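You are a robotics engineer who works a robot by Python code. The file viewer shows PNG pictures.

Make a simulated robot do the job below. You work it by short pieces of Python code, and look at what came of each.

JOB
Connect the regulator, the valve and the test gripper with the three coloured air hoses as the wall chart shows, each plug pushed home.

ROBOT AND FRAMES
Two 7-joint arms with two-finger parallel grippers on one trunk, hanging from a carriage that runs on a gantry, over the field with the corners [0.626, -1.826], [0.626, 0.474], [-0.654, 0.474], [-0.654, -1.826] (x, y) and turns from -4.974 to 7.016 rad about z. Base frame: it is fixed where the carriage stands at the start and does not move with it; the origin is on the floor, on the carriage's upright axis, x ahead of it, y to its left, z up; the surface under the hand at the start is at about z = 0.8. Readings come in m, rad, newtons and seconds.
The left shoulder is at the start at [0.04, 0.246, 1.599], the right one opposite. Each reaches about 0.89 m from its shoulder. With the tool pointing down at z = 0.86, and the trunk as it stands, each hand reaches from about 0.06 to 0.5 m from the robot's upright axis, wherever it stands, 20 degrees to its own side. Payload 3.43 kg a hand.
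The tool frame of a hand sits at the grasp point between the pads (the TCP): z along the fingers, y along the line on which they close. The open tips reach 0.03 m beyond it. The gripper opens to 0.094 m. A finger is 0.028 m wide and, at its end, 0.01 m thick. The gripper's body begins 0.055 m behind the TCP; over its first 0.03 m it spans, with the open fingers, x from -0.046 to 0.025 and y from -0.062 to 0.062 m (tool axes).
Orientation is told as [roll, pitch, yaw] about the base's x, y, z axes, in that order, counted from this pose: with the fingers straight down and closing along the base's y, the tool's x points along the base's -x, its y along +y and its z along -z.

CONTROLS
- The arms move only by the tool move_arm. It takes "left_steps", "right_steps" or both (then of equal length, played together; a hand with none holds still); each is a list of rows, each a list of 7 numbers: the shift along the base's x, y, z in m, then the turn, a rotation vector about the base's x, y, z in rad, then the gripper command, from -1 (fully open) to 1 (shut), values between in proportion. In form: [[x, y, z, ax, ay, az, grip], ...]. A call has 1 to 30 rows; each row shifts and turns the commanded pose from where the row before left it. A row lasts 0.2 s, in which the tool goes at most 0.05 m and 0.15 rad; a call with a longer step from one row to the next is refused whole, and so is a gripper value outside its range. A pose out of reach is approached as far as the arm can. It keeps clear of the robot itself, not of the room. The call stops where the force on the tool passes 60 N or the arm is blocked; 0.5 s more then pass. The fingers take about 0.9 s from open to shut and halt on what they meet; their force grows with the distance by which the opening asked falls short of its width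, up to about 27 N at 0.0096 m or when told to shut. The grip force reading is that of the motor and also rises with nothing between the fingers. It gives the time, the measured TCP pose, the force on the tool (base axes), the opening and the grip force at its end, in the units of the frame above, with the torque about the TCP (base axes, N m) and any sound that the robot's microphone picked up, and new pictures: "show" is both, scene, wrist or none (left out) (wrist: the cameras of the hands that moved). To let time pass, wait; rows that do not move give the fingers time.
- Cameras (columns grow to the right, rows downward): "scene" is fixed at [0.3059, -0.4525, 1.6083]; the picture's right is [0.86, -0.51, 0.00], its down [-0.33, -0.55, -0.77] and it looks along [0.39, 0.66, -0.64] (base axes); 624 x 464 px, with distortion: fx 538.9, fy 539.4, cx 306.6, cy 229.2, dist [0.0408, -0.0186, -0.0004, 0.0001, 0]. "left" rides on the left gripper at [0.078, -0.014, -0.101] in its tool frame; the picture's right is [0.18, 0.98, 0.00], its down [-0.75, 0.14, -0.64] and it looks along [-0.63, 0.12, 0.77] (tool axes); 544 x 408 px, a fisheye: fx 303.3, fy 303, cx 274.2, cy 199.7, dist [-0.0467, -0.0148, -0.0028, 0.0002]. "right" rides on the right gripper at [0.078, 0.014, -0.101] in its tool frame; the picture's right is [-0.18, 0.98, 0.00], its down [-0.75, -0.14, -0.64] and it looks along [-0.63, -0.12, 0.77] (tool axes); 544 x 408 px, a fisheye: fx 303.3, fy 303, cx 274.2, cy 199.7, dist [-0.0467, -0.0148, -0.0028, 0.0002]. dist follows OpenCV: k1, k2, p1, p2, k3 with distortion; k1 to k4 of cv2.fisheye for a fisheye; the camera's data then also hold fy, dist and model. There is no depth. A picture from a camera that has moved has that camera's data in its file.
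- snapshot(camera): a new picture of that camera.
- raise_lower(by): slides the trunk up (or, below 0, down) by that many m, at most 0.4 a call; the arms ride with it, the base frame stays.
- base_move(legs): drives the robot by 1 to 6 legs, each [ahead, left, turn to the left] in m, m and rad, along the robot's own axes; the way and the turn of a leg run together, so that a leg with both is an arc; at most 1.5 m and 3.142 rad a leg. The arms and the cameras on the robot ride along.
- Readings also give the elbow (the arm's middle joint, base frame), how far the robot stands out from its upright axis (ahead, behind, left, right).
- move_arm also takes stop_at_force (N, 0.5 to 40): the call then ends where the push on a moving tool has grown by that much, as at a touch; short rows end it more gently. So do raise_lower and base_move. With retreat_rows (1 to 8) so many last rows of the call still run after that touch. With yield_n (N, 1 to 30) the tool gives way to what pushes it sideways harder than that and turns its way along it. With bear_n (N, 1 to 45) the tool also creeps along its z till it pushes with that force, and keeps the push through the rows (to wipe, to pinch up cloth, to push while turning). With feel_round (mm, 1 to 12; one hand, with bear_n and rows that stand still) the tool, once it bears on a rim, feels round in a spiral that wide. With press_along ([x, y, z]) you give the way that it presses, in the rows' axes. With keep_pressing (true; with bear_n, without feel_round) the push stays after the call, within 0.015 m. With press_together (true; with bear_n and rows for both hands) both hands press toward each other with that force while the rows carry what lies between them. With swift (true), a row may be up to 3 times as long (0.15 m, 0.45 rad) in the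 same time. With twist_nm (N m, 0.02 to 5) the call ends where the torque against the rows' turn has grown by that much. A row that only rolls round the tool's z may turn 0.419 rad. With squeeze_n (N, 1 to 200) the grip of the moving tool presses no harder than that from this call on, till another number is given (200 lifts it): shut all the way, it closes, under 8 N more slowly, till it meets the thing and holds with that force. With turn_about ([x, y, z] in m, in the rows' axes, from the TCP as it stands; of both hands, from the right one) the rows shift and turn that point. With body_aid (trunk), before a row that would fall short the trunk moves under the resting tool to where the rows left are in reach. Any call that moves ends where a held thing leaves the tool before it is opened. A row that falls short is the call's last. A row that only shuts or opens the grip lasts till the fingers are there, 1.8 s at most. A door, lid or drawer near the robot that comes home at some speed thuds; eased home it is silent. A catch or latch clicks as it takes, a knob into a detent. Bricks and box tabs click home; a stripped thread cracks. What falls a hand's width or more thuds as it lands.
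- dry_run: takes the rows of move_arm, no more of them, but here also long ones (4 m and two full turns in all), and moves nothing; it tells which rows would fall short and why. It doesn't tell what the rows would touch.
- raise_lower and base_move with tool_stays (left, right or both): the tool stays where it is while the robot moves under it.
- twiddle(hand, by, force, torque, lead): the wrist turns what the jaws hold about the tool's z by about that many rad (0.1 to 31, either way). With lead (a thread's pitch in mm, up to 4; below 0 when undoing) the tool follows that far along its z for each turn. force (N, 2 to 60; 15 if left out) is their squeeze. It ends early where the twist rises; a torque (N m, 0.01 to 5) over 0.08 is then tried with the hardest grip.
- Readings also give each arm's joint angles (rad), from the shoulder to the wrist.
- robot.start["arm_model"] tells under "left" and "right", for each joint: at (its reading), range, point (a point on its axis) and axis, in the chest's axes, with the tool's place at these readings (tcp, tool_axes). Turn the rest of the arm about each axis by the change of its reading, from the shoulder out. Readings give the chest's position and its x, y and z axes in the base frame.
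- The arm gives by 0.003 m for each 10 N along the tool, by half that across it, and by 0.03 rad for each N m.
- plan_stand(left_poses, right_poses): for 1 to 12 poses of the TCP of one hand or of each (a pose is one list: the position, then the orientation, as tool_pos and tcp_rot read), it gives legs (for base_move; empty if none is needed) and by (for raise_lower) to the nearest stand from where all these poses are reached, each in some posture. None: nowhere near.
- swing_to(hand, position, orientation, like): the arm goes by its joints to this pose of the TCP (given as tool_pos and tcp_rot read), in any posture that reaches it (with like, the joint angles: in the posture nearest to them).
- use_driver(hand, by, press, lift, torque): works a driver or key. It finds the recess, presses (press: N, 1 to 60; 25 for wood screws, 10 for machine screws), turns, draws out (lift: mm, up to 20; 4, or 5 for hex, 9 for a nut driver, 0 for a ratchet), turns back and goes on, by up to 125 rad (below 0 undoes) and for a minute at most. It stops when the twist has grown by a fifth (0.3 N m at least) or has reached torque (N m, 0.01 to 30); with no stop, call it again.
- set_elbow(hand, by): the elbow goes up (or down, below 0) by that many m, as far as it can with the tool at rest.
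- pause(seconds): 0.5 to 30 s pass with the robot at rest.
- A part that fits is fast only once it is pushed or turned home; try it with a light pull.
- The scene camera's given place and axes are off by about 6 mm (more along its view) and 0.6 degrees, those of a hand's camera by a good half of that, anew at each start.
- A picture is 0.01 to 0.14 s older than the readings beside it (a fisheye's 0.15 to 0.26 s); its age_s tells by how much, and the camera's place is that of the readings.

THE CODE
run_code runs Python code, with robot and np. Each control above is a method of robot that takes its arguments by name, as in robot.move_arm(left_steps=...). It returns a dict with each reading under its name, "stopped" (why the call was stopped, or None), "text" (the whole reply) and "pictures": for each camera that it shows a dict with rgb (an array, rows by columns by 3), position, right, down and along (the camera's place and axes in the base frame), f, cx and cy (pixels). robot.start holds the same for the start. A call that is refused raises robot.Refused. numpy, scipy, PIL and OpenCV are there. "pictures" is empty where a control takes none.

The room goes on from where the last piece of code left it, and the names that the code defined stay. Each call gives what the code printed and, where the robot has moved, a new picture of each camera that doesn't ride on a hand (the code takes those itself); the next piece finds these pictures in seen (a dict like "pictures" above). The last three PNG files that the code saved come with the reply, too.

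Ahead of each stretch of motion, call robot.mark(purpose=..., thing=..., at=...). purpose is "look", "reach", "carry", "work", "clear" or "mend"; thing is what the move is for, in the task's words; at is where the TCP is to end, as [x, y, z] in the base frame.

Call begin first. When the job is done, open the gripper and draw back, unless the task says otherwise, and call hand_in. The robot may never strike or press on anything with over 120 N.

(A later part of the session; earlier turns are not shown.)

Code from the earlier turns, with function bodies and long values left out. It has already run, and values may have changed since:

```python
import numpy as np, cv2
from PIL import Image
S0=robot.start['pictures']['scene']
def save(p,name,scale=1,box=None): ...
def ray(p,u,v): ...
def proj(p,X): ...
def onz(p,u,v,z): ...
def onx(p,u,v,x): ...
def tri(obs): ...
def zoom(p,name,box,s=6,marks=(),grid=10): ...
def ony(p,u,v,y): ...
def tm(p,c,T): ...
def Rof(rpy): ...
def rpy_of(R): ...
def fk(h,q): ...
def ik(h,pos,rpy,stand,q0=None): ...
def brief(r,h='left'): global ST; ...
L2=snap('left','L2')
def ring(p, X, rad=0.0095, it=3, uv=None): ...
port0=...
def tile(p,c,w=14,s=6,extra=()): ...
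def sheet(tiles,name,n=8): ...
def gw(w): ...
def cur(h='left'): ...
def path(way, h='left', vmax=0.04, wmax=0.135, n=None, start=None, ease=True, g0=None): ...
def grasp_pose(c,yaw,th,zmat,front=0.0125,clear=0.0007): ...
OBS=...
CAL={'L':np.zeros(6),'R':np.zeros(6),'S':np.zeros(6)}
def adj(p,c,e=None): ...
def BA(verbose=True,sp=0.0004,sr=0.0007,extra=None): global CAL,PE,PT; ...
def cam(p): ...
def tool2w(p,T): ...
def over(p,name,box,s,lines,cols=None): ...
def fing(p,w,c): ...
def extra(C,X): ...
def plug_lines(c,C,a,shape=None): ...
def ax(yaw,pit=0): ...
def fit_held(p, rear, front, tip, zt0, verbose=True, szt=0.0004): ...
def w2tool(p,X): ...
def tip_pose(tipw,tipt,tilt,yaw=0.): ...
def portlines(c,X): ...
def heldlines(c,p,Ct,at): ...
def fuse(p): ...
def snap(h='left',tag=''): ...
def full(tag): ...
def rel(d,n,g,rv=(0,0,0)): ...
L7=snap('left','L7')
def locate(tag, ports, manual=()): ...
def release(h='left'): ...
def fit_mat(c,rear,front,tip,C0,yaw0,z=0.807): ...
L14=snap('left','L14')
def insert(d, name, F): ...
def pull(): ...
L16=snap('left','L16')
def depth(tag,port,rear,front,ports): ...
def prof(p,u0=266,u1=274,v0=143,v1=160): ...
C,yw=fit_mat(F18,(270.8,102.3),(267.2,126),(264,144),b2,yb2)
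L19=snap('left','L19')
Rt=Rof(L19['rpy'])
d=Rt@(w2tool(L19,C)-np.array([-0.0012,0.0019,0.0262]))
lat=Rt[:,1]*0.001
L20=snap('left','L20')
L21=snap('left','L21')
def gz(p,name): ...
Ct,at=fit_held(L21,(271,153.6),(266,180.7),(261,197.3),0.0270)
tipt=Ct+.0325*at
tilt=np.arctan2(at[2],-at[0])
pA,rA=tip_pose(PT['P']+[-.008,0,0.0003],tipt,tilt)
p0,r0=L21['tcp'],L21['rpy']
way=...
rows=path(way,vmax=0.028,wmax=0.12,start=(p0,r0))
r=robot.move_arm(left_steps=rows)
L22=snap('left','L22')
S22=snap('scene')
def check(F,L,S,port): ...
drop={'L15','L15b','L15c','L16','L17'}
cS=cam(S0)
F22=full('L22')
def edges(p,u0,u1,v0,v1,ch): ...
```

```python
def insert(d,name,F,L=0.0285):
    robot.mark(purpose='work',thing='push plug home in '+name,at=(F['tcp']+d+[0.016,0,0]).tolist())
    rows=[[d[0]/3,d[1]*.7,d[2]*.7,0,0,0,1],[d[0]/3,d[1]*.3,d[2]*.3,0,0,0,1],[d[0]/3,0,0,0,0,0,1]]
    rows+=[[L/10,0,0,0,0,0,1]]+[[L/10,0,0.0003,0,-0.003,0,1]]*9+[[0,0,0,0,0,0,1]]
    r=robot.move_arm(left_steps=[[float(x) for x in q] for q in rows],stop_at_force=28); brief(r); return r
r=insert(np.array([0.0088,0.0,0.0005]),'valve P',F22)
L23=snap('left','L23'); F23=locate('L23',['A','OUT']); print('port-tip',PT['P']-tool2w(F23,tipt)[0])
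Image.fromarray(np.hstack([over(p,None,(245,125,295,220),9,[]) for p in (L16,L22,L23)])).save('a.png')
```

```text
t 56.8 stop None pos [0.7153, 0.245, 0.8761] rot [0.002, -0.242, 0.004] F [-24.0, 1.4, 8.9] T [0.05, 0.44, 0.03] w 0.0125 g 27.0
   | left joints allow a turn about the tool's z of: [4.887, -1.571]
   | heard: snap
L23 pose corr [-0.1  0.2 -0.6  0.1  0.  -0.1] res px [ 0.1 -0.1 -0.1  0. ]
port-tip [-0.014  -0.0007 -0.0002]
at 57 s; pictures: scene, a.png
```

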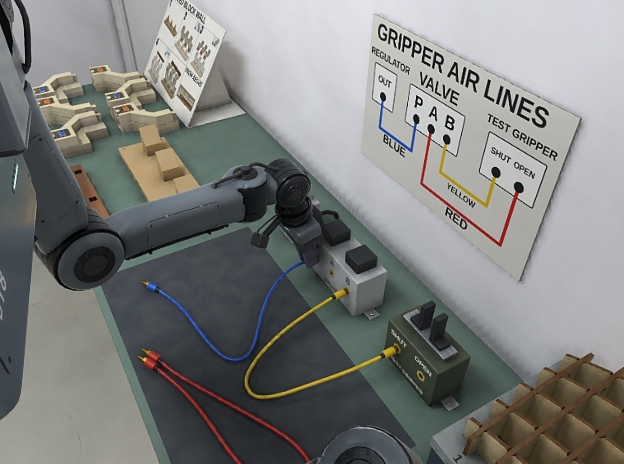

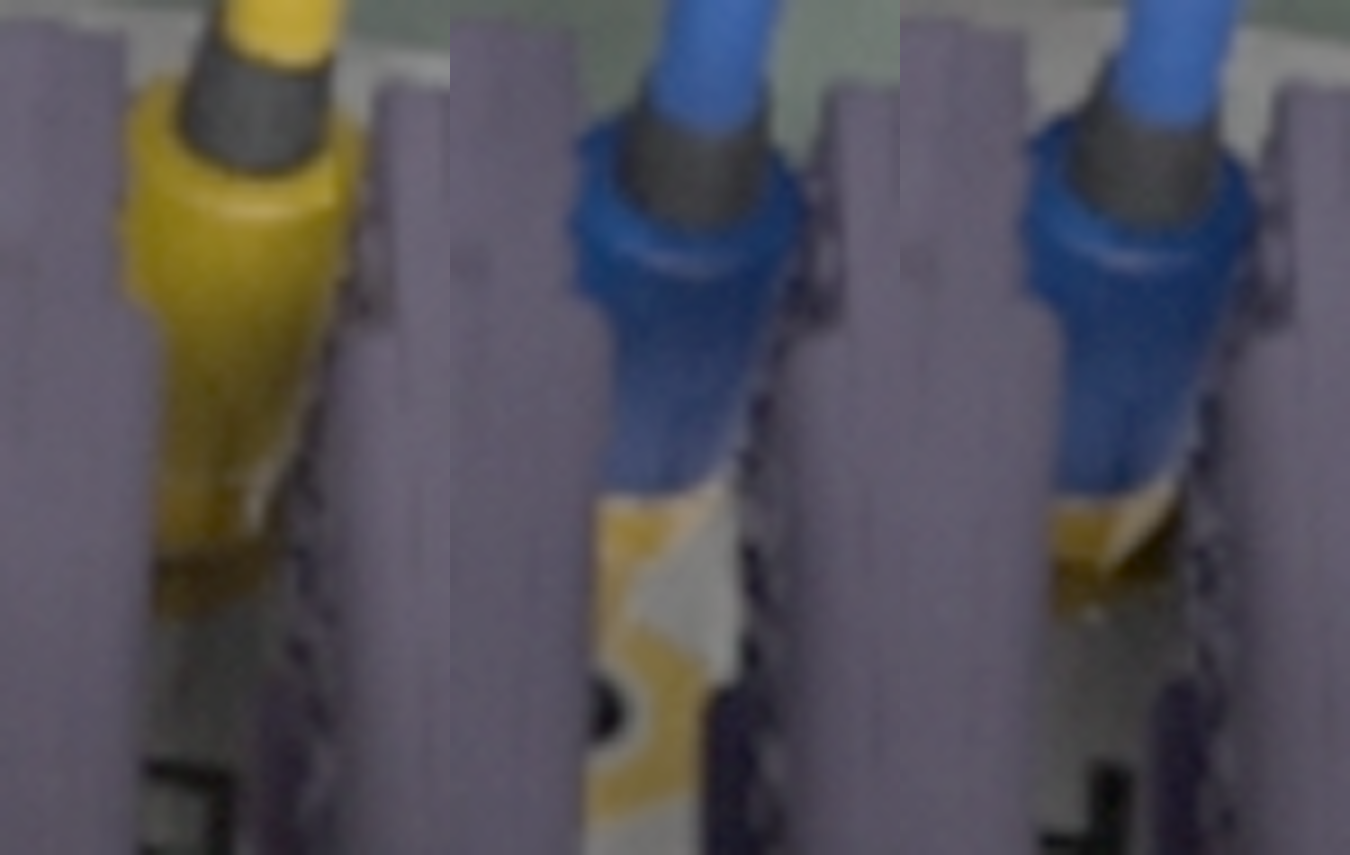

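```python
def pull(back=0.0145,extra_=0.0035):
    r=robot.move_arm(left_steps=[[-back/2,0,-0.00135,0,0.0135,0,1]]*2+[[-extra_,0,0,0,0,0,1]]+[[0,0,0,0,0,0,1]]*2); brief(r); return r
r=pull()
L24=snap('left','L24'); F24=locate('L24',['A','OUT']); print('port-tip',PT['P']-tool2w(F24,tipt)[0])
Image.fromarray(np.hstack([over(p,None,(245,125,295,220),7,[]) for p in (L23,L24)])).save('a.png')
S24=snap('scene'); zoom(S24,'b.png',(125,265,195,385),9)
# clearance over the regulator
print('gauge',tri([(cS,286.8,194),(full('L2'),449.7,249.5),(full('L1'),397.3,153.3)]))
zoom(L2,'c.png',(400,215,490,325),8)
```

```text
t 57.9 stop None pos [0.7149, 0.2449, 0.8757] rot [0.002, -0.251, 0.006] F [7.5, 2.8, -4.2] T [0.08, -0.01, 0.09] w 0.0125 g 27.2
   | left joints allow a turn about the tool's z of: [4.887, -1.571]
L24 pose corr [-0.1  0.2 -0.3  0.   0.   0. ] res px [ 0. -0. -0. -0.]
port-tip [-0.0141 -0.0007 -0.0002]
gauge (array([0.7468, 0.3824, 0.9184]), [0.0004, 0.0001, 0.0005])
at 58 s; pictures: scene, a.png, b.png, c.png
```

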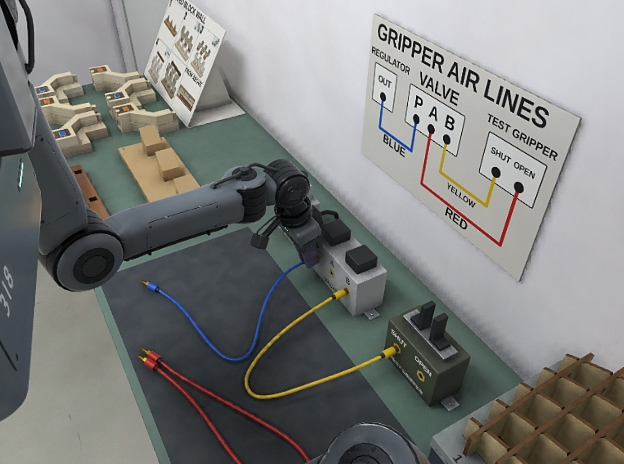

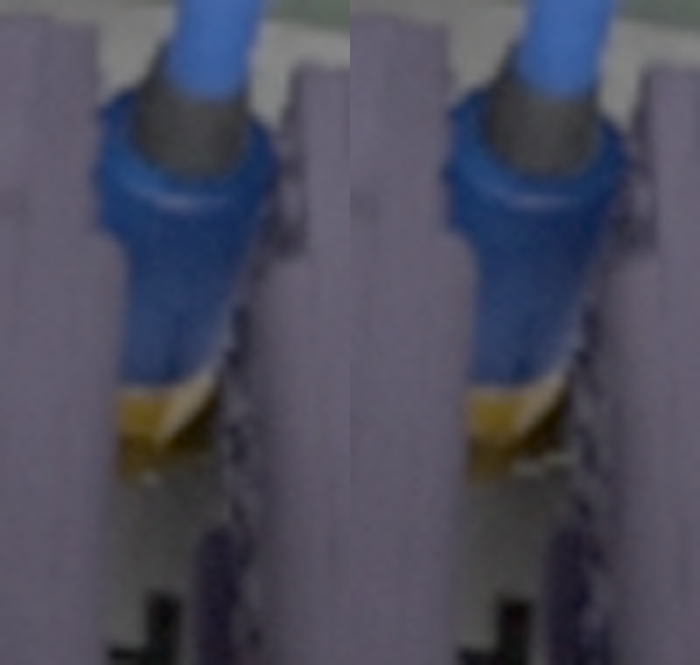

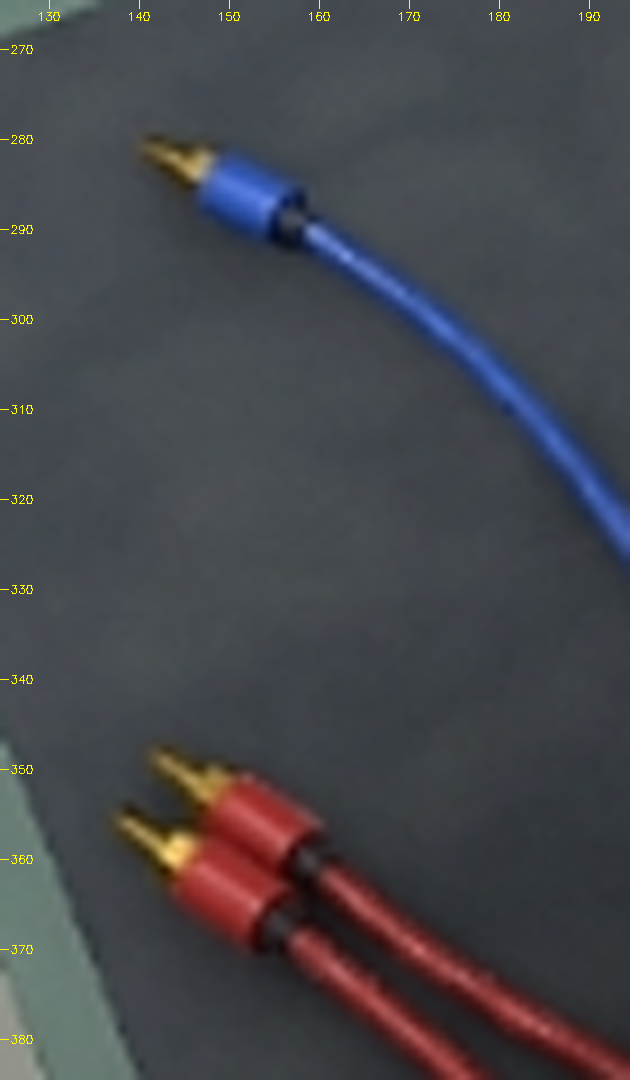

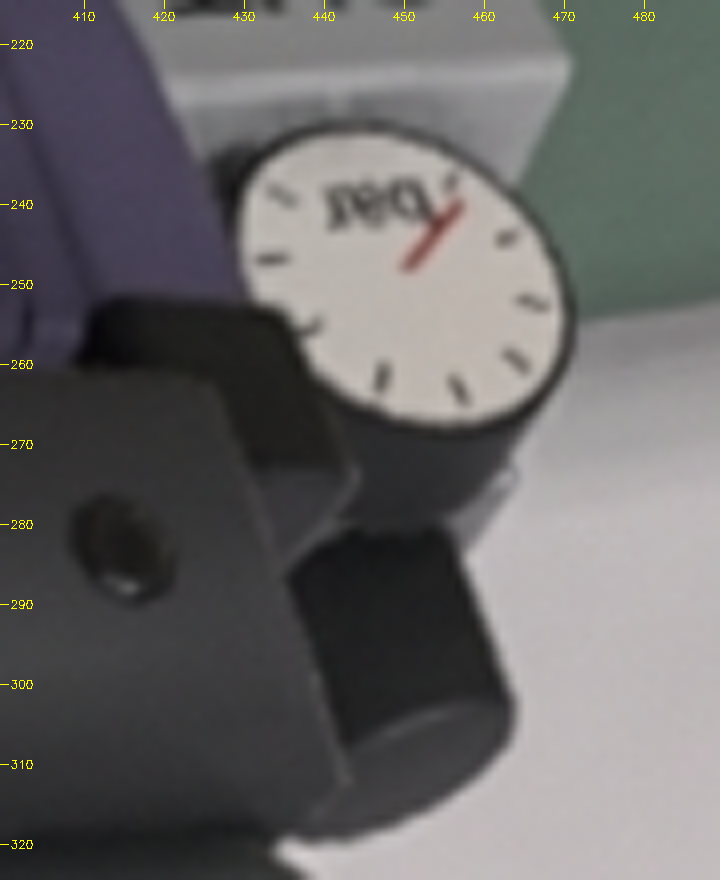

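```python
b1=onz(cS,152.3,286.3,0.807); b1t=onz(cS,140.3,280.3,0.807); b1n=onz(cS,157,289,0.807)
yb1=np.arctan2(*(b1t-b1n)[[1,0]]); print(b1,yb1,np.linalg.norm(b1t-b1))
th2=np.radians(17.5)
gp,gr=grasp_pose(b1,yb1,th2,0.800); zt=Rof(gr)[:,2]
p0,r0=cur()
way=[(p0+[-0.012,0,0.035],r0,gw(.030)),([0.59,0.285,0.925],[0,-th2,0.8],gw(.032)),(gp-0.06*zt,gr,gw(.032))]
rows=path(way); t=robot.dry_run(left_steps=rows)['text']; print(len(rows),t)
assert 'every row' in t
robot.mark(purpose='clear',thing='blue plug in valve P',at=(p0+[-0.014,0,0.045]).tolist())
r=robot.move_arm(left_steps=[[0.003,0,0,0,0,0,1],[0,0,0,0,0,0,gw(0.030)]]); brief(r)
p0,r0=cur(); way[0]=(p0+[-0.012,0,0.035],r0,gw(.030)); rows=path(way)
robot.mark(purpose='reach',thing='second blue hose plug',at=gp.tolist())
r=robot.move_arm(left_steps=rows); brief(r); print(r['left_joint angles'])
L25=snap('left','L25'); S25=snap('scene')
save(L25,'l.png',1.5)
zoom(L25,'b.png',(230,70,320,160),10)
def seated(S,port,name):
    u2,v2=proj(cS,PT[port]).astype(int)
    a=over(S,None,(u2-25,v2-13,u2+15,v2+19),14,plug_lines(cS,PT[port]+[-.016,0,0],ax(0))[:3]);b=over(S,None,(u2-25,v2-13,u2+15,v2+19),14,[]); im=np.hstack([a,b])
    if name: Image.fromarray(im).save(name)
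    return im
seated(S25,'P','a.png');
```

```text
[0.4267 0.3722 0.807 ] 2.060630372287353 0.03302862074171795
18 every row is in reach
t 58.9 stop None pos [0.7141, 0.2428, 0.876] rot [0.001, -0.25, -0.001] F [-0.3, -0.1, -0.8] T [0.01, 0.01, 0.0] w 0.0294 g 0.1
   | left joints allow a turn about the tool's z of: [4.887, -1.745]
t 62.9 stop None pos [0.4407, 0.3472, 0.8893] rot [-0.005, -0.301, 2.064] F [-0.2, -0.7, -0.2] T [-0.01, 0.02, -0.03] w 0.0316 g 0.1
   | left joints allow a turn about the tool's z of: [6.109, -2.094]
[-0.552, 0.152, 0.169, 1.908, 0.991, -1.532, 1.194]
at 63 s; pictures: scene, l.png, b.png, a.png
```

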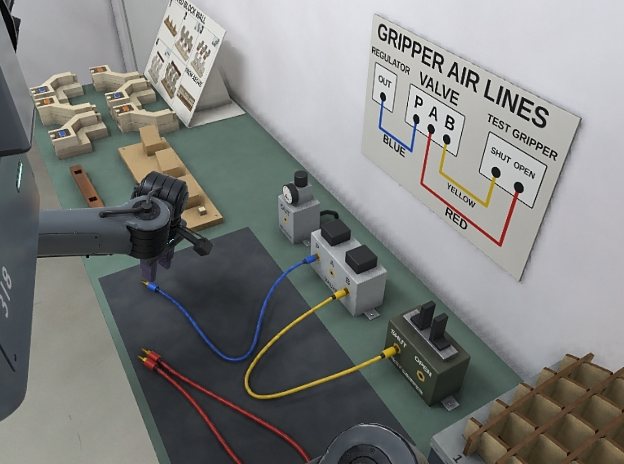

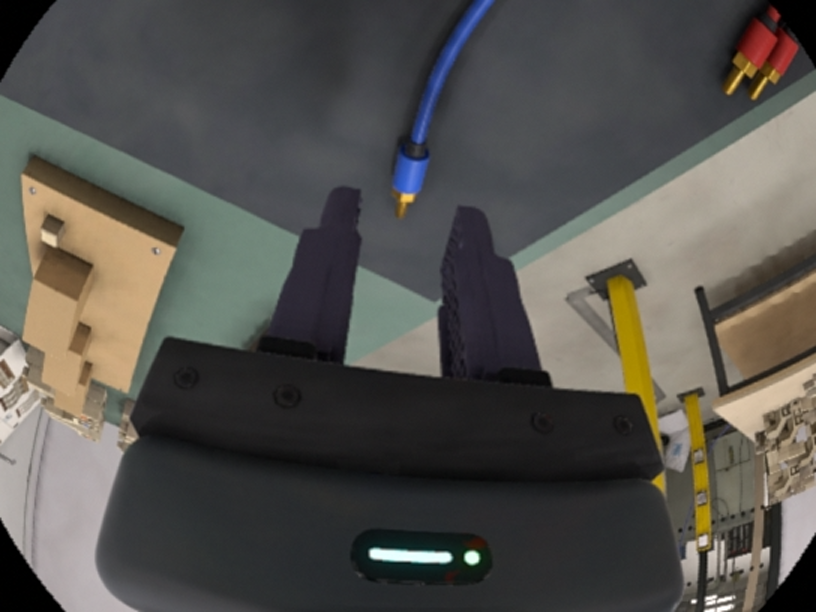

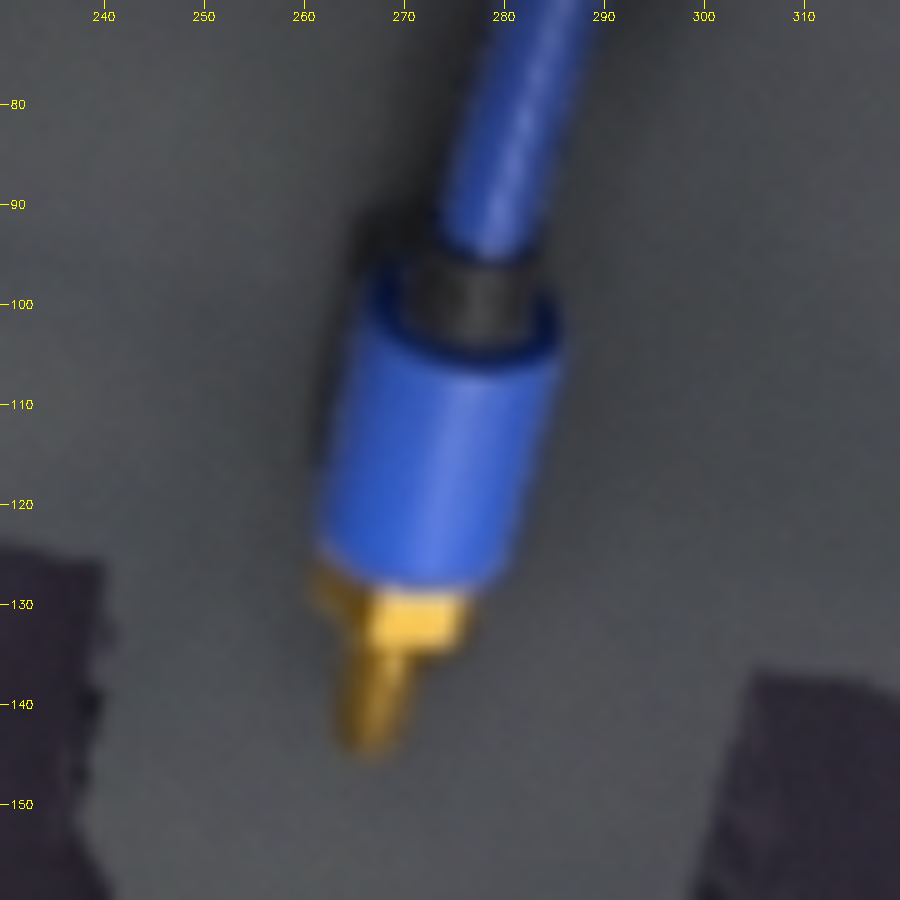

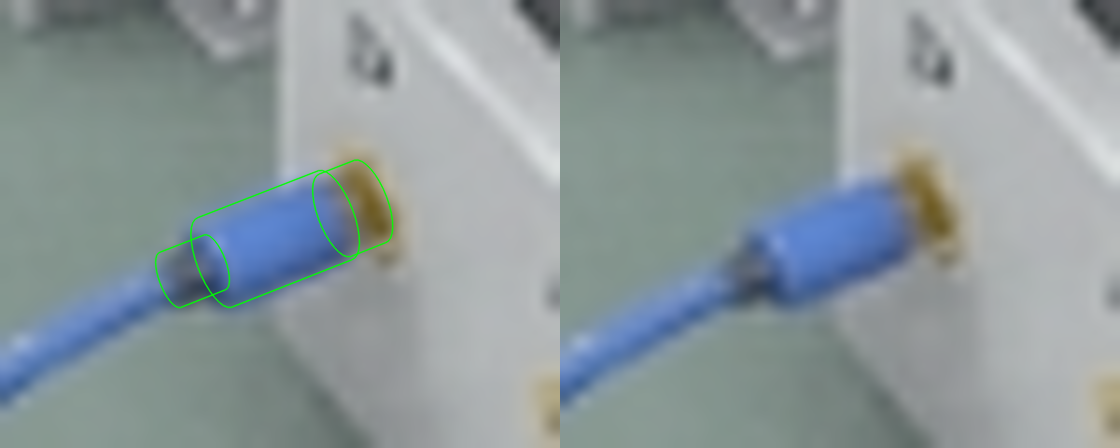

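```python
c25=cam(L25)
C,yw=fit_mat(c25,(275.6,107),(271,128.8),(266.3,145.8),b1,yb1)
gp,gr=grasp_pose(C,yw,th2,0.800,front=0.0135,clear=0.0); zt=Rof(gr)[:,2]; print(gp)
rows=path([(gp-0.025*zt,gr,gw(0.028)),(gp,gr,gw(0.026))],vmax=0.02,g0=gw(0.032),start=(L25['tcp'],L25['rpy']))
r=robot.move_arm(left_steps=rows+[[0,0,0,0,0,0,1]]); brief(r)
L26=snap('left','L26'); print(w2tool(L26,C)); gz(L26,'b.png')
p=L26; print('front',edges(p,263,268,176,185,(-1,0,1))); print('neck',edges(p,270,276,146,158,(-1,0,1))); print('tip',edges(p,261,264,190,202,(1,0,-1)))
```

```text
C [0.4256 0.3699 2.0699] res [ 0.1  0.1 -0.3  0.2  0.2 -0.5]
[0.4299 0.3621 0.8328]
t 64.8 stop None pos [0.4301, 0.3623, 0.8329] rot [0.001, -0.31, 2.069] F [1.1, -0.8, 1.0] T [0.03, -0.01, -0.03] w 0.0126 g 27.1
   | left joints allow a turn about the tool's z of: [6.283, -0.873]
[-0.0002  0.0008  0.0274]
front {176: 101, 177: 73, 178: 11, 179: -65, 180: -120, 181: -142, 182: -138, 183: -118, 184: -88}
neck {146: 2, 147: 3, 148: 5, 149: 9, 150: 15, 151: 22, 152: 28, 153: 32, 154: 35, 155: 38, 156: 40, 157: 43}
tip {190: 40, 191: 33, 192: 25, 193: 15, 194: 5, 195: -2, 196: -5, 197: -6, 198: -6, 199: -5, 200: -5, 201: -4}
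at 65 s; pictures: scene, b.png
```

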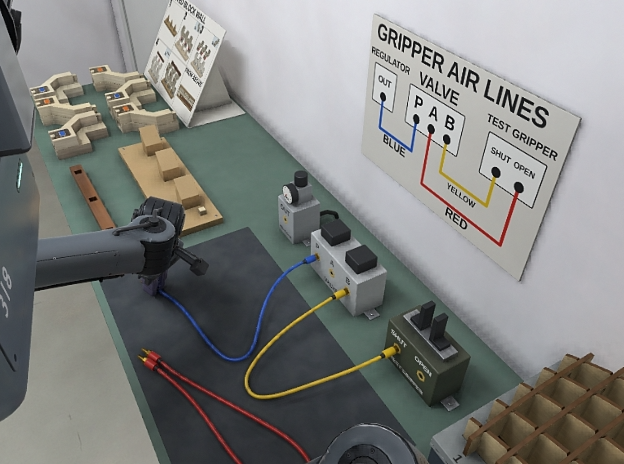

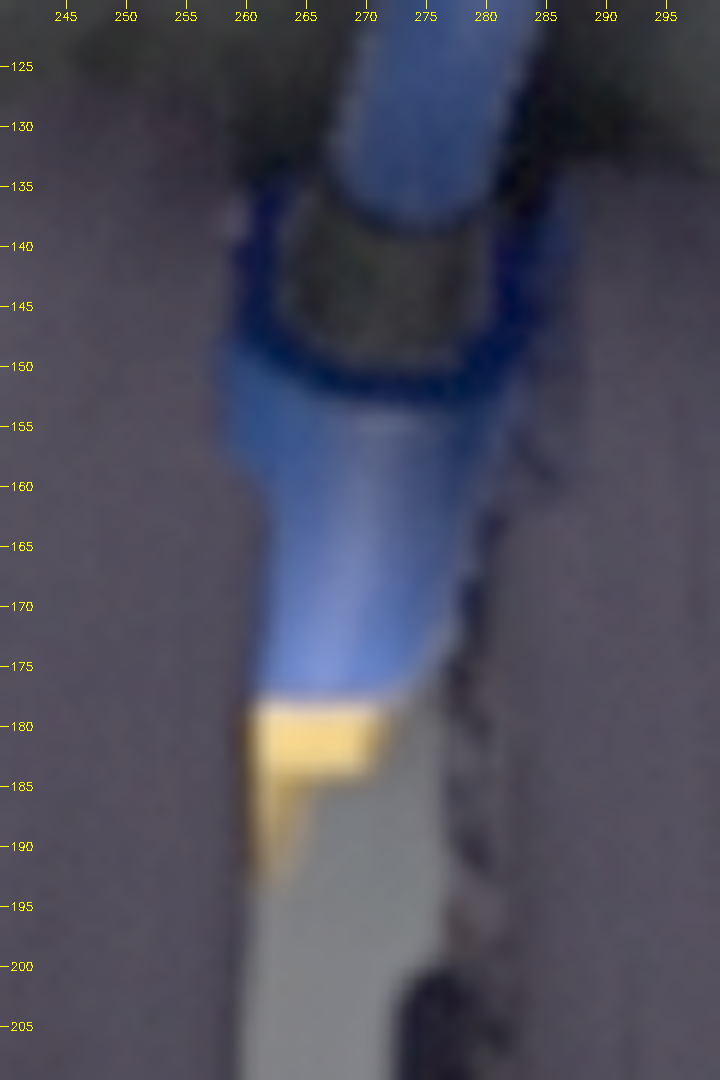

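```python
Ct,at=fit_held(L26,(271,153.5),(266,178.2),(261,194.0),0.0272)
tipt=Ct+.0325*at; tilt=np.arctan2(at[2],-at[0])
pA,rA=tip_pose(PT['OUT']+[-.008,0,0.0003],tipt,tilt); print(pA,rA)
p0,r0=L26['tcp'],L26['rpy']
way=[(p0+[0.008,0.004,0.03],r0+[0,0,-0.1],1),([0.53,0.40,0.89],[0,-tilt,1.15],1),([0.62,0.40,0.888],[0,-tilt,0.42],1),(pA+[-0.018,0.002,0.002],rA+[0,0,.03],1),(pA,rA,1)]
rows=path(way,vmax=0.03,wmax=0.13,start=(p0,r0)); t=robot.dry_run(left_steps=rows)['text']; print(len(rows),t); assert 'every row' in t
robot.mark(purpose='carry',thing='blue hose plug to regulator OUT',at=(pA+[0.022,0,0]).tolist())
r=robot.move_arm(left_steps=rows); brief(r)
L27=snap('left','L27'); S27=snap('scene')
F27=locate('L27',['A'])
print('port-tip',PT['OUT']-tool2w(F27,tipt)[0],'axis',Rof(F27['rpy'])@at)
check(F27,L27,S27,'OUT'); save(L27,'l.png',2)
p=L27; print('front',edges(p,263,268,176,185,(-1,0,1))); print('neck',edges(p,270,276,146,158,(-1,0,1)))
```

```text
Ct [-0.0004  0.0005  0.0272] tilt 17.2 res [ 0.4 -0.2 -0.8  0.4 -0.9 -0.3 -0.   1.1] tip [-0.0315  0.0005  0.0368]
[0.6926 0.3838 0.8758] [ 0.     -0.3003  0.    ]
19 every row is in reach
t 69.0 stop None pos [0.691, 0.384, 0.8756] rot [0.001, -0.297, -0.004] F [-0.3, 0.4, -0.2] T [-0.02, -0.01, 0.04] w 0.0126 g 27.0
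   | left joints allow a turn about the tool's z of: [4.538, -6.109]
L27 pose corr [ 0.2  0.3 -0.1  0.1  0.   0.1] res px [0.1 0. ]
port-tip [ 0.0091  0.0001 -0.    ] axis [ 1.     -0.0033 -0.0032]
front {176: 38, 177: 24, 178: 1, 179: -27, 180: -47, 181: -53, 182: -49, 183: -40, 184: -32}
neck {146: 2, 147: 4, 148: 8, 149: 18, 150: 31, 151: 41, 152: 45, 153: 46, 154: 45, 155: 44, 156: 42, 157: 41}
at 69 s; pictures: scene, a.png, b.png, l.png
```

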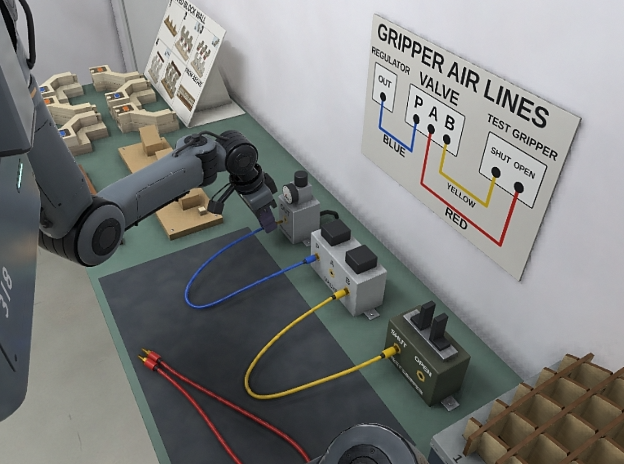

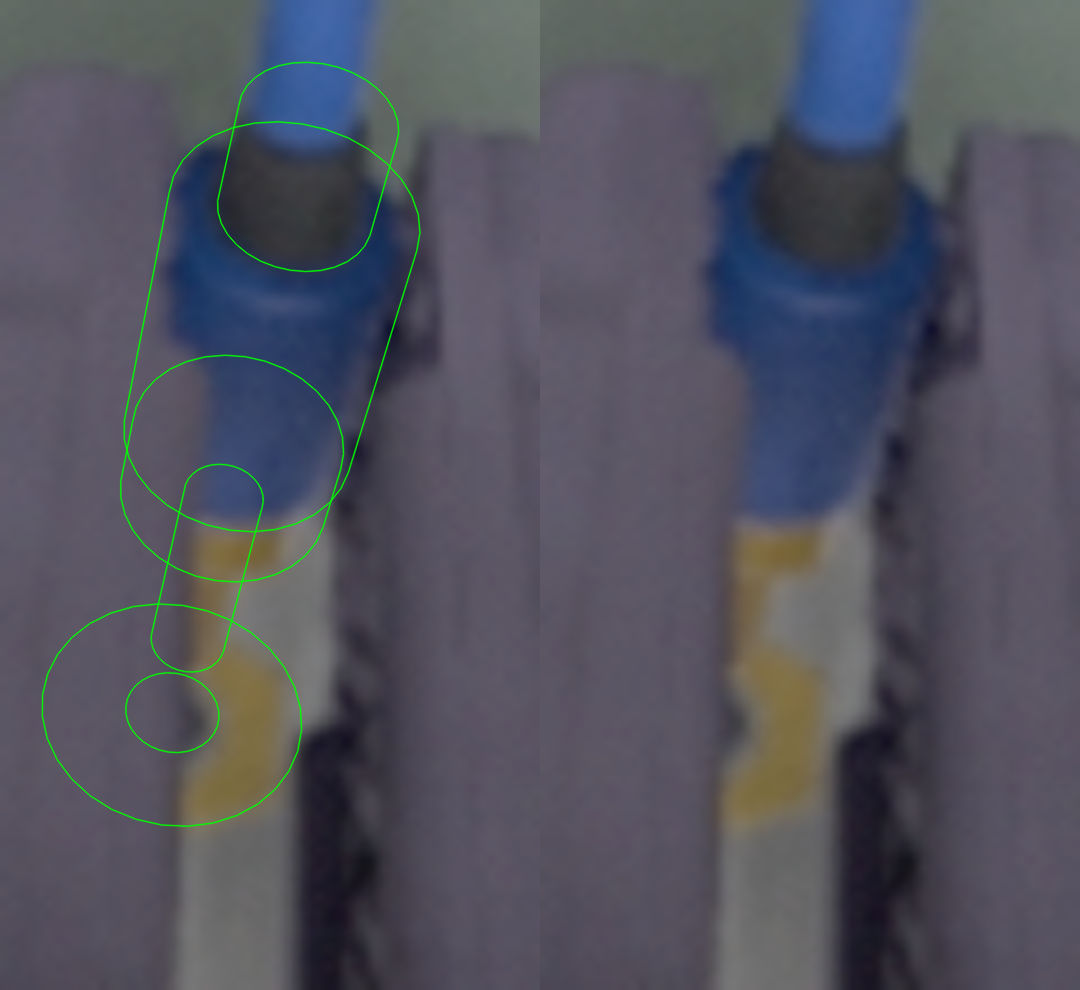

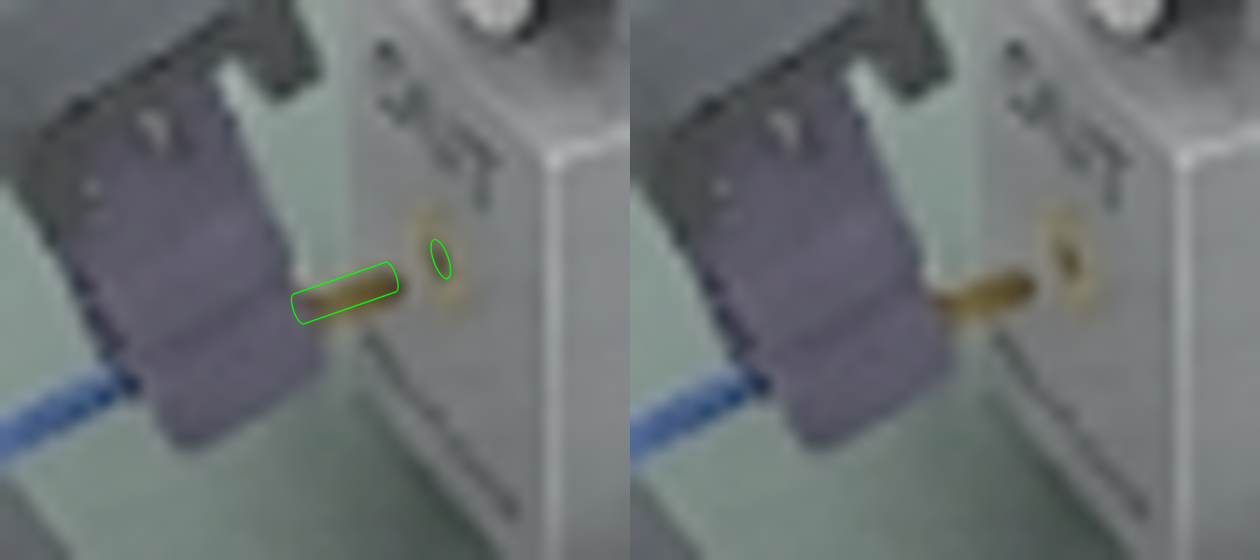

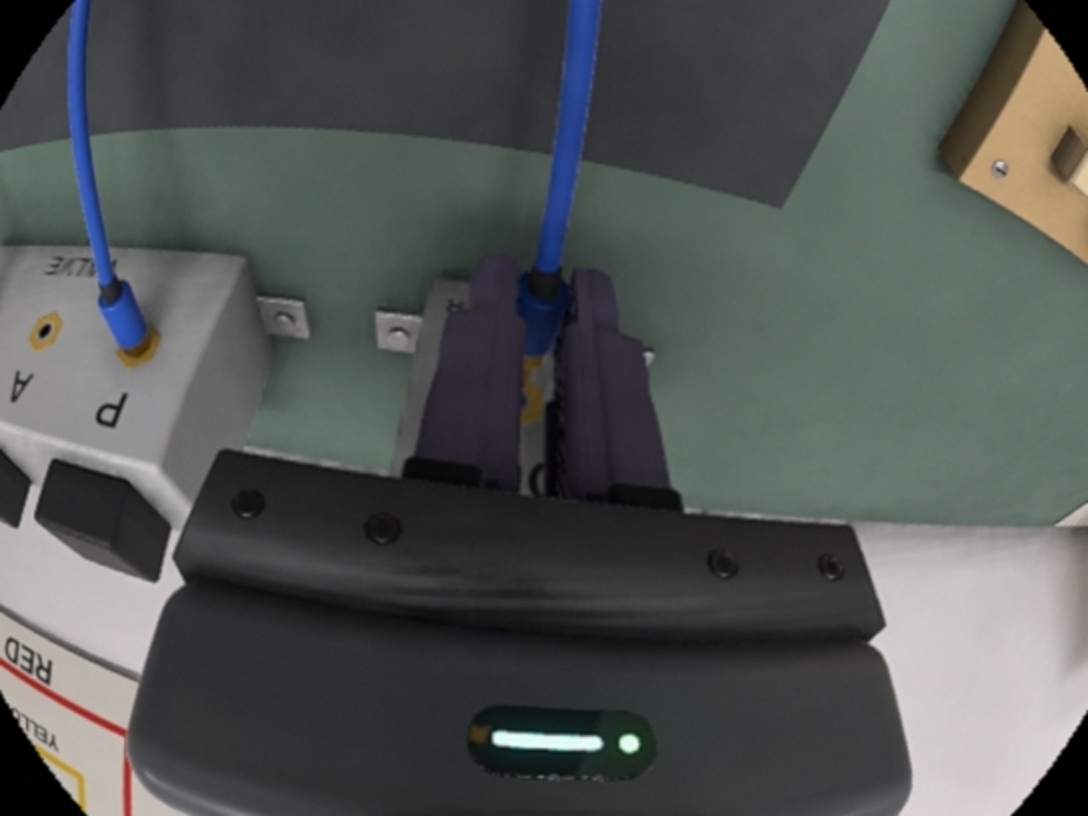

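```python
OBS[:]=[o for o in OBS if o[0] not in {'L23','L24'}]
print(edges(L27,262,264,190,215,(1,0,-1)))
row=lambda p,v0,v1,u0,u1:dict(zip(range(u0,u1),(p['rgb'][v0:v1,u0:u1].astype(float).mean(0)@np.array([1,0,-1.])).round().astype(int).tolist()))
print('OUT',row(L27,199,202,258,276)); print('P',row(L22,203,206,258,276)); print('B',row(L14,201,204,258,276)); print('SHUT',row(L7,197,200,258,276))
print('stem',row(L27,186,188,258,270),row(L22,189,191,258,270))
tl=[tile(L27,(390.6,103.8),w=10,s=10),tile(L27,(499.7,84),w=10,s=10)]; sheet(tl,'c.png',2)
a=over(L27,None,(10,130,100,195),8,plug_lines(F27,PT['P']+[-.016,0,0],ax(0))[:3]+portlines(F27,PT['P'])[1:]); b=over(L27,None,(10,130,100,195),8,[]); Image.fromarray(np.hstack([a,b])).save('a.png')
a=over(L22,None,(60,130,130,195),10,plug_lines(F22,PT['B']+[-.016,0,0],ax(0))[:3]+portlines(F22,PT['B'])[1:]); b=over(L22,None,(60,130,130,195),10,[]); Image.fromarray(np.hstack([a,b])).save('b.png')
```

```text
{190: 30, 191: 30, 192: 32, 193: 36, 194: 37, 195: 32, 196: 24, 197: 16, 198: 9, 199: 6, 200: 4, 201: 4, 202: 6, 203: 11, 204: 20, 205: 30, 206: 40, 207: 46, 208: 50, 209: 48, 210: 42, 211: 29, 212: 15, 213: 6, 214: 2}
OUT {258: -7, 259: -7, 260: -5, 261: -4, 262: 0, 263: 9, 264: 23, 265: 37, 266: 47, 267: 51, 268: 51, 269: 47, 270: 36, 271: 20, 272: 7, 273: -1, 274: -3, 275: -4}
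P {258: -7, 259: -6, 260: -4, 261: -2, 262: -1, 263: 0, 264: 0, 265: 5, 266: 16, 267: 31, 268: 45, 269: 50, 270: 49, 271: 42, 272: 28, 273: 12, 274: 1, 275: -5}
B {258: -7, 259: -6, 260: -4, 261: -2, 262: -1, 263: 1, 264: 1, 265: 2, 266: 9, 267: 21, 268: 37, 269: 51, 270: 57, 271: 54, 272: 44, 273: 31, 274: 15, 275: 5}
SHUT {258: -6, 259: -5, 260: -2, 261: 1, 262: 2, 263: 2, 264: 2, 265: 6, 266: 17, 267: 32, 268: 44, 269: 52, 270: 55, 271: 55, 272: 53, 273: 42, 274: 25, 275: 11}
stem {258: -8, 259: -5, 260: 3, 261: 18, 262: 32, 263: 38, 264: 32, 265: 20, 266: 10, 267: 2, 268: 0, 269: 0} {258: -10, 259: -6, 260: 6, 261: 24, 262: 42, 263: 46, 264: 38, 265: 24, 266: 13, 267: 6, 268: 3, 269: 2}
at 69 s; pictures: c.png, a.png, b.png
```

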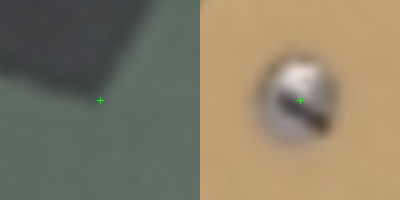

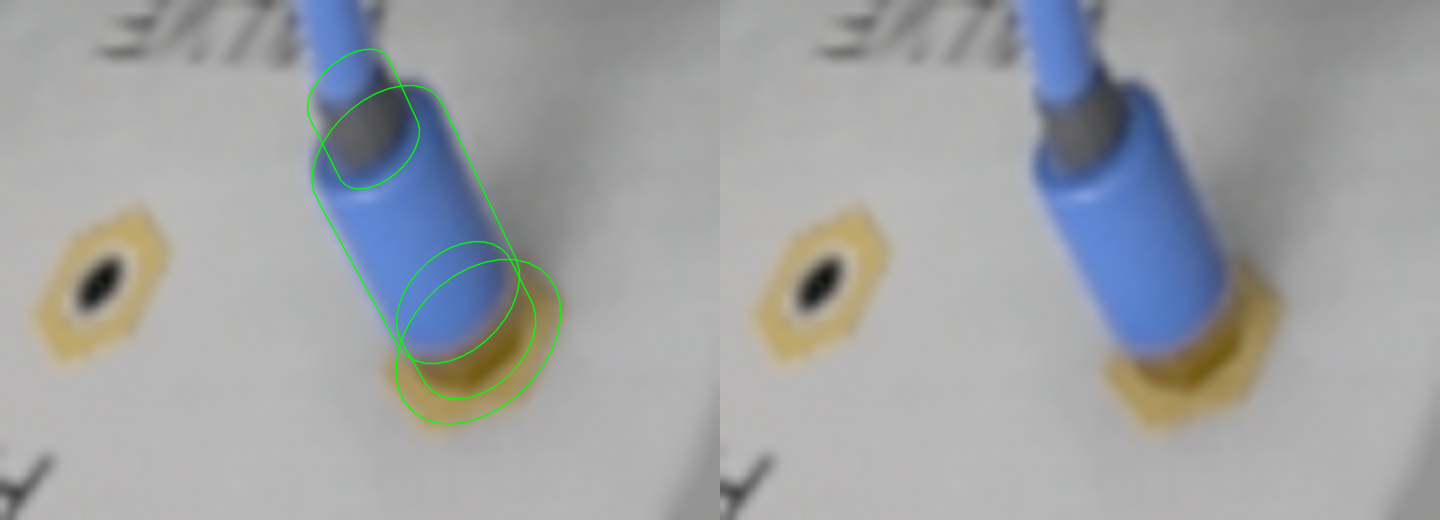

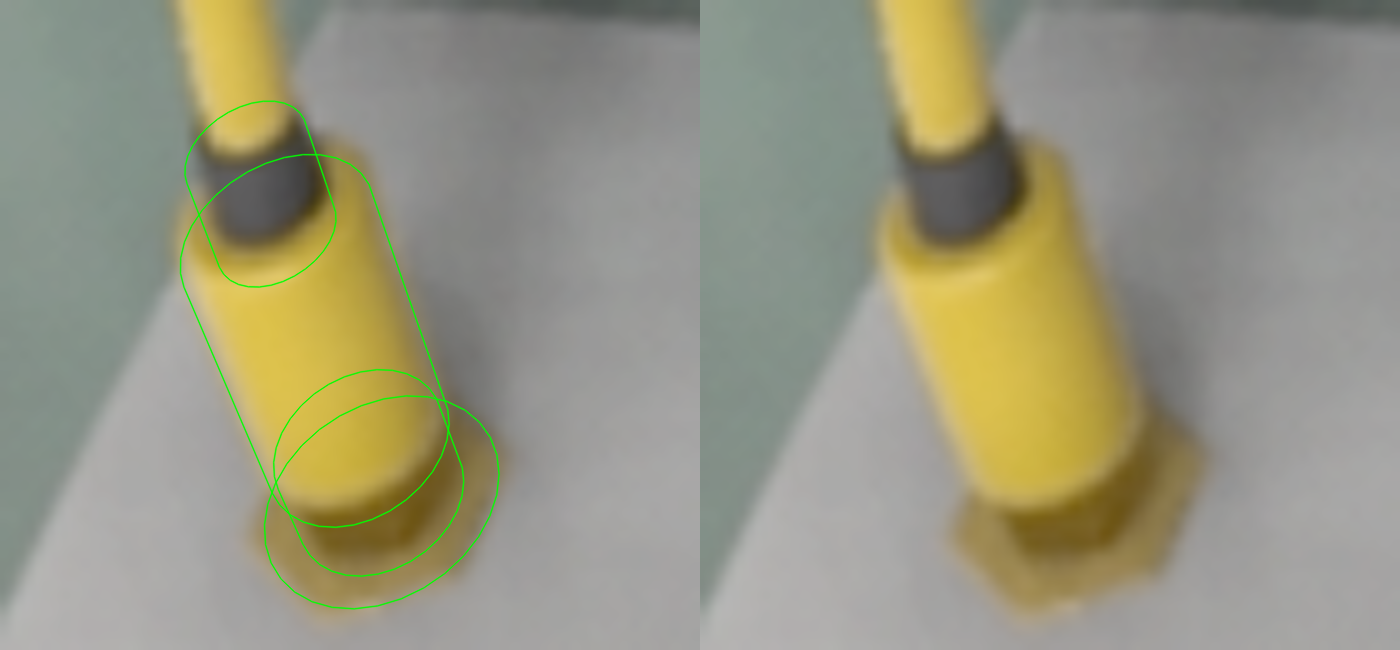

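```python
OBS+=[('L27','matFL',np.array([390.6,104.0])),('L27','bs1',np.array([499.4,84.1])),('L27','OUT',np.array([256.3,200.4]))]
BA(verbose=False,extra=extra,sp=0.0006,sr=0.0008); cS=cam(S0)
F27=full('L27'); print(PE['L27']*1000,PT['OUT'],'port-tip',PT['OUT']-tool2w(F27,tipt)[0], proj(F27,PT['OUT']))
r=robot.move_arm(left_steps=[[0.003,-0.001,0.0009,0,0,0,1],[0.0025,-0.0005,0.0004,0,0,0,1]]); brief(r)
L28=snap('left','L28'); S28=snap('scene')
F28=locate('L28',['A'])
print('port-tip',PT['OUT']-tool2w(F28,tipt)[0])
check(F28,L28,S28,'OUT')
print(edges(L28,263,265,185,212,(1,0,-1)))
```

```text
[-1.3446  0.9    -0.1998 -0.8399 -0.0305  1.5478] [0.7414 0.3837 0.8504] port-tip [ 0.0106 -0.0012  0.0007] [256.4062 200.4228]
t 69.7 stop None pos [0.6963, 0.3825, 0.8762] rot [0.001, -0.297, -0.002] F [0.4, 0.2, 0.1] T [0.0, -0.04, 0.04] w 0.0126 g 27.1
   | left joints allow a turn about the tool's z of: [4.538, -6.109]
L28 pose corr [ 0.6  0.2  0.6 -0.3 -0.1  0.3] res px [0.1 0.2]
port-tip [ 0.0038  0.0008 -0.0006]
{185: 34, 186: 32, 187: 30, 188: 26, 189: 24, 190: 20, 191: 17, 192: 13, 193: 8, 194: 4, 195: 1, 196: 0, 197: 1, 198: 4, 199: 12, 200: 22, 201: 30, 202: 34, 203: 35, 204: 34, 205: 28, 206: 18, 207: 8, 208: 2, 209: 1, 210: 2, 211: 2}
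at 70 s; pictures: scene, a.png, b.png
```

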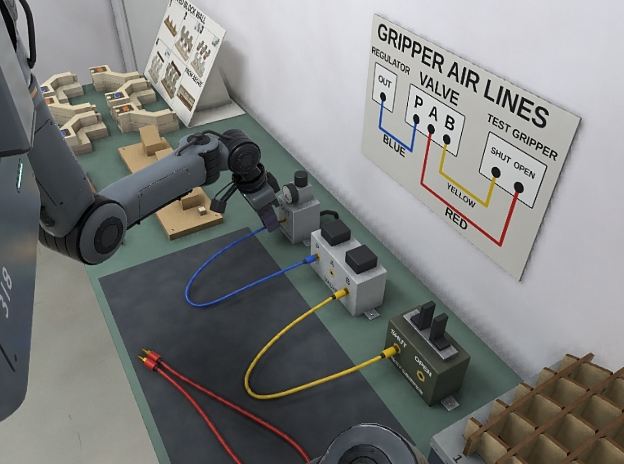

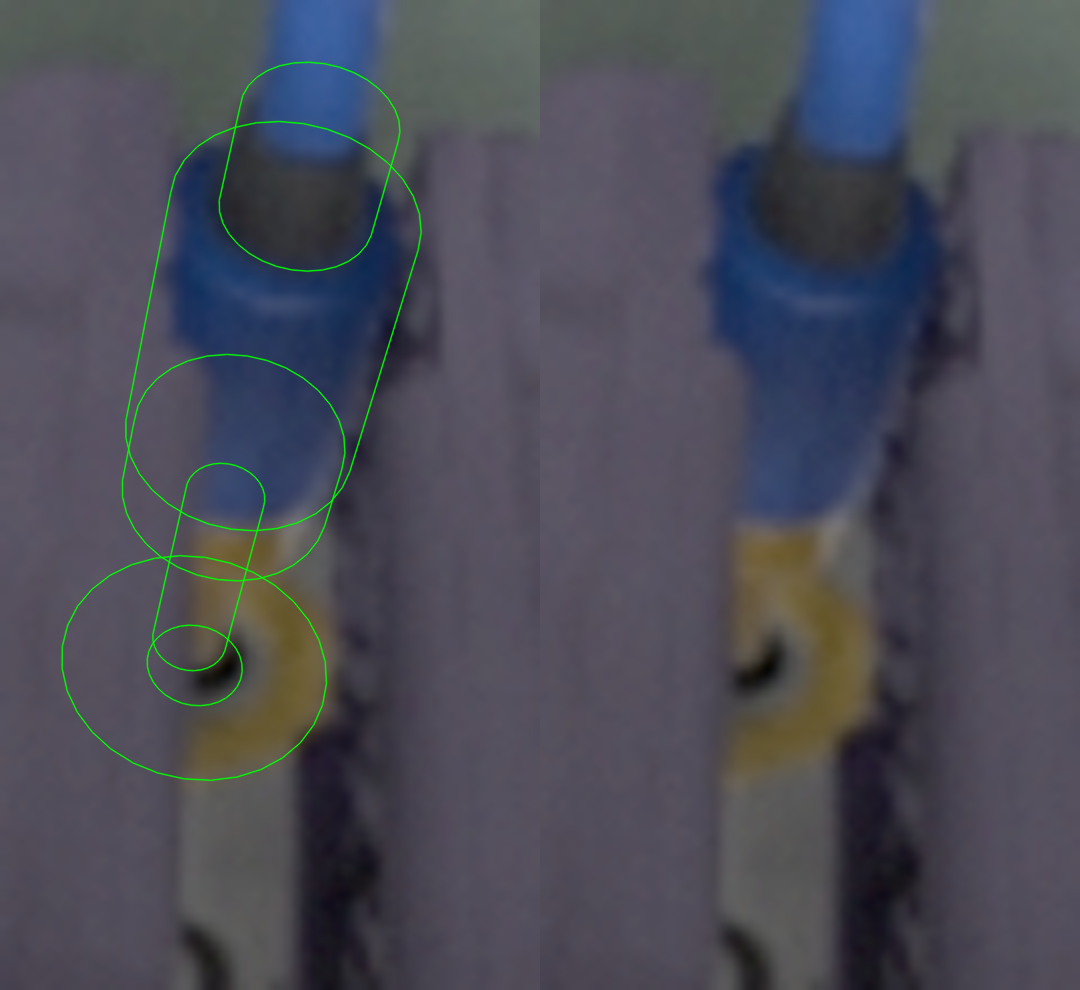

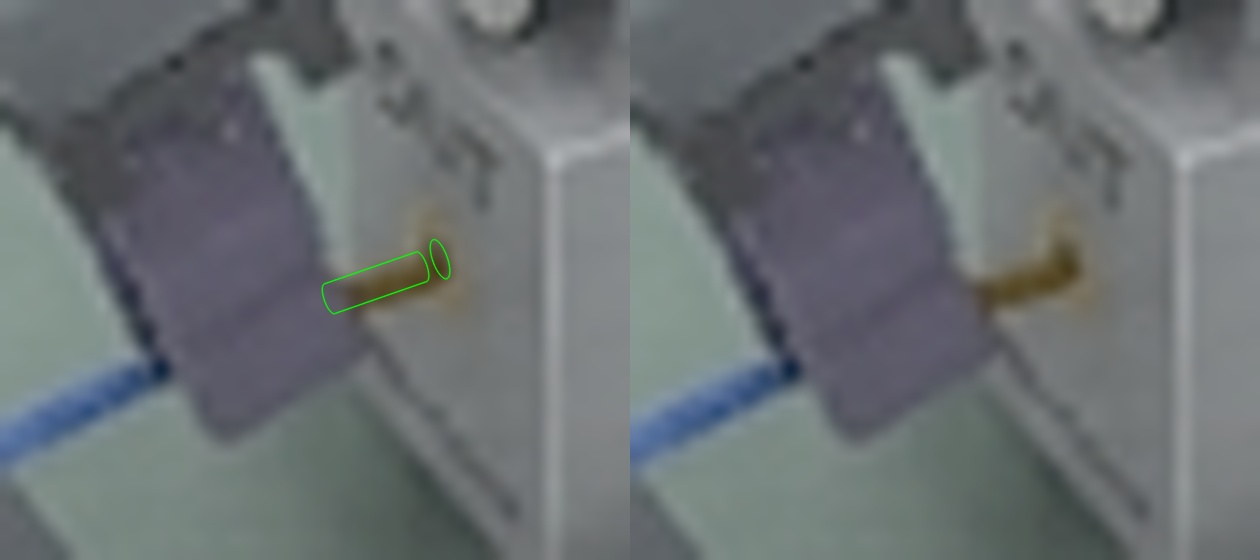

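```python
def insert(d,name,F,L=0.0275,n=2):
    robot.mark(purpose='work',thing='push plug home in '+name,at=(F['tcp']+d+[0.015,0,0]).tolist())
    rows=[[d[0]/n,d[1]*(k==0),d[2]*(k==0),0,0,0,1] for k in range(n)]
    rows+=[[L/10,0,0,0,0,0,1]]+[[L/10,0,0.0003,0,-0.003,0,1]]*9+[[0,0,0,0,0,0,1]]
    r=robot.move_arm(left_steps=[[float(x) for x in q] for q in rows],stop_at_force=28); brief(r); return r
r=insert(np.array([0.0038,0.0009,0.0]),'regulator OUT',F28)
L29=snap('left','L29'); S29=snap('scene'); F29=locate('L29',['A']); print('port-tip',PT['OUT']-tool2w(F29,tipt)[0])
Image.fromarray(np.hstack([over(p,None,(245,125,295,220),9,[]) for p in (L23,L28,L29)])).save('a.png')
over(S29,'b.png',(240,150,330,245),9,[]);
```

```text
t 72.4 stop None pos [0.7163, 0.3843, 0.8754] rot [-0.001, -0.291, 0.001] F [-21.2, 0.3, 2.6] T [0.01, 0.55, 0.09] w 0.0127 g 27.4
   | left joints allow a turn about the tool's z of: [4.538, -5.934]
   | heard: snap
L29 pose corr [-0.  0. -0.  0.  0. -0.] res px [ 0. -0.]
port-tip [-0.0156 -0.0007  0.0007]
at 72 s; pictures: scene, a.png, b.png
```

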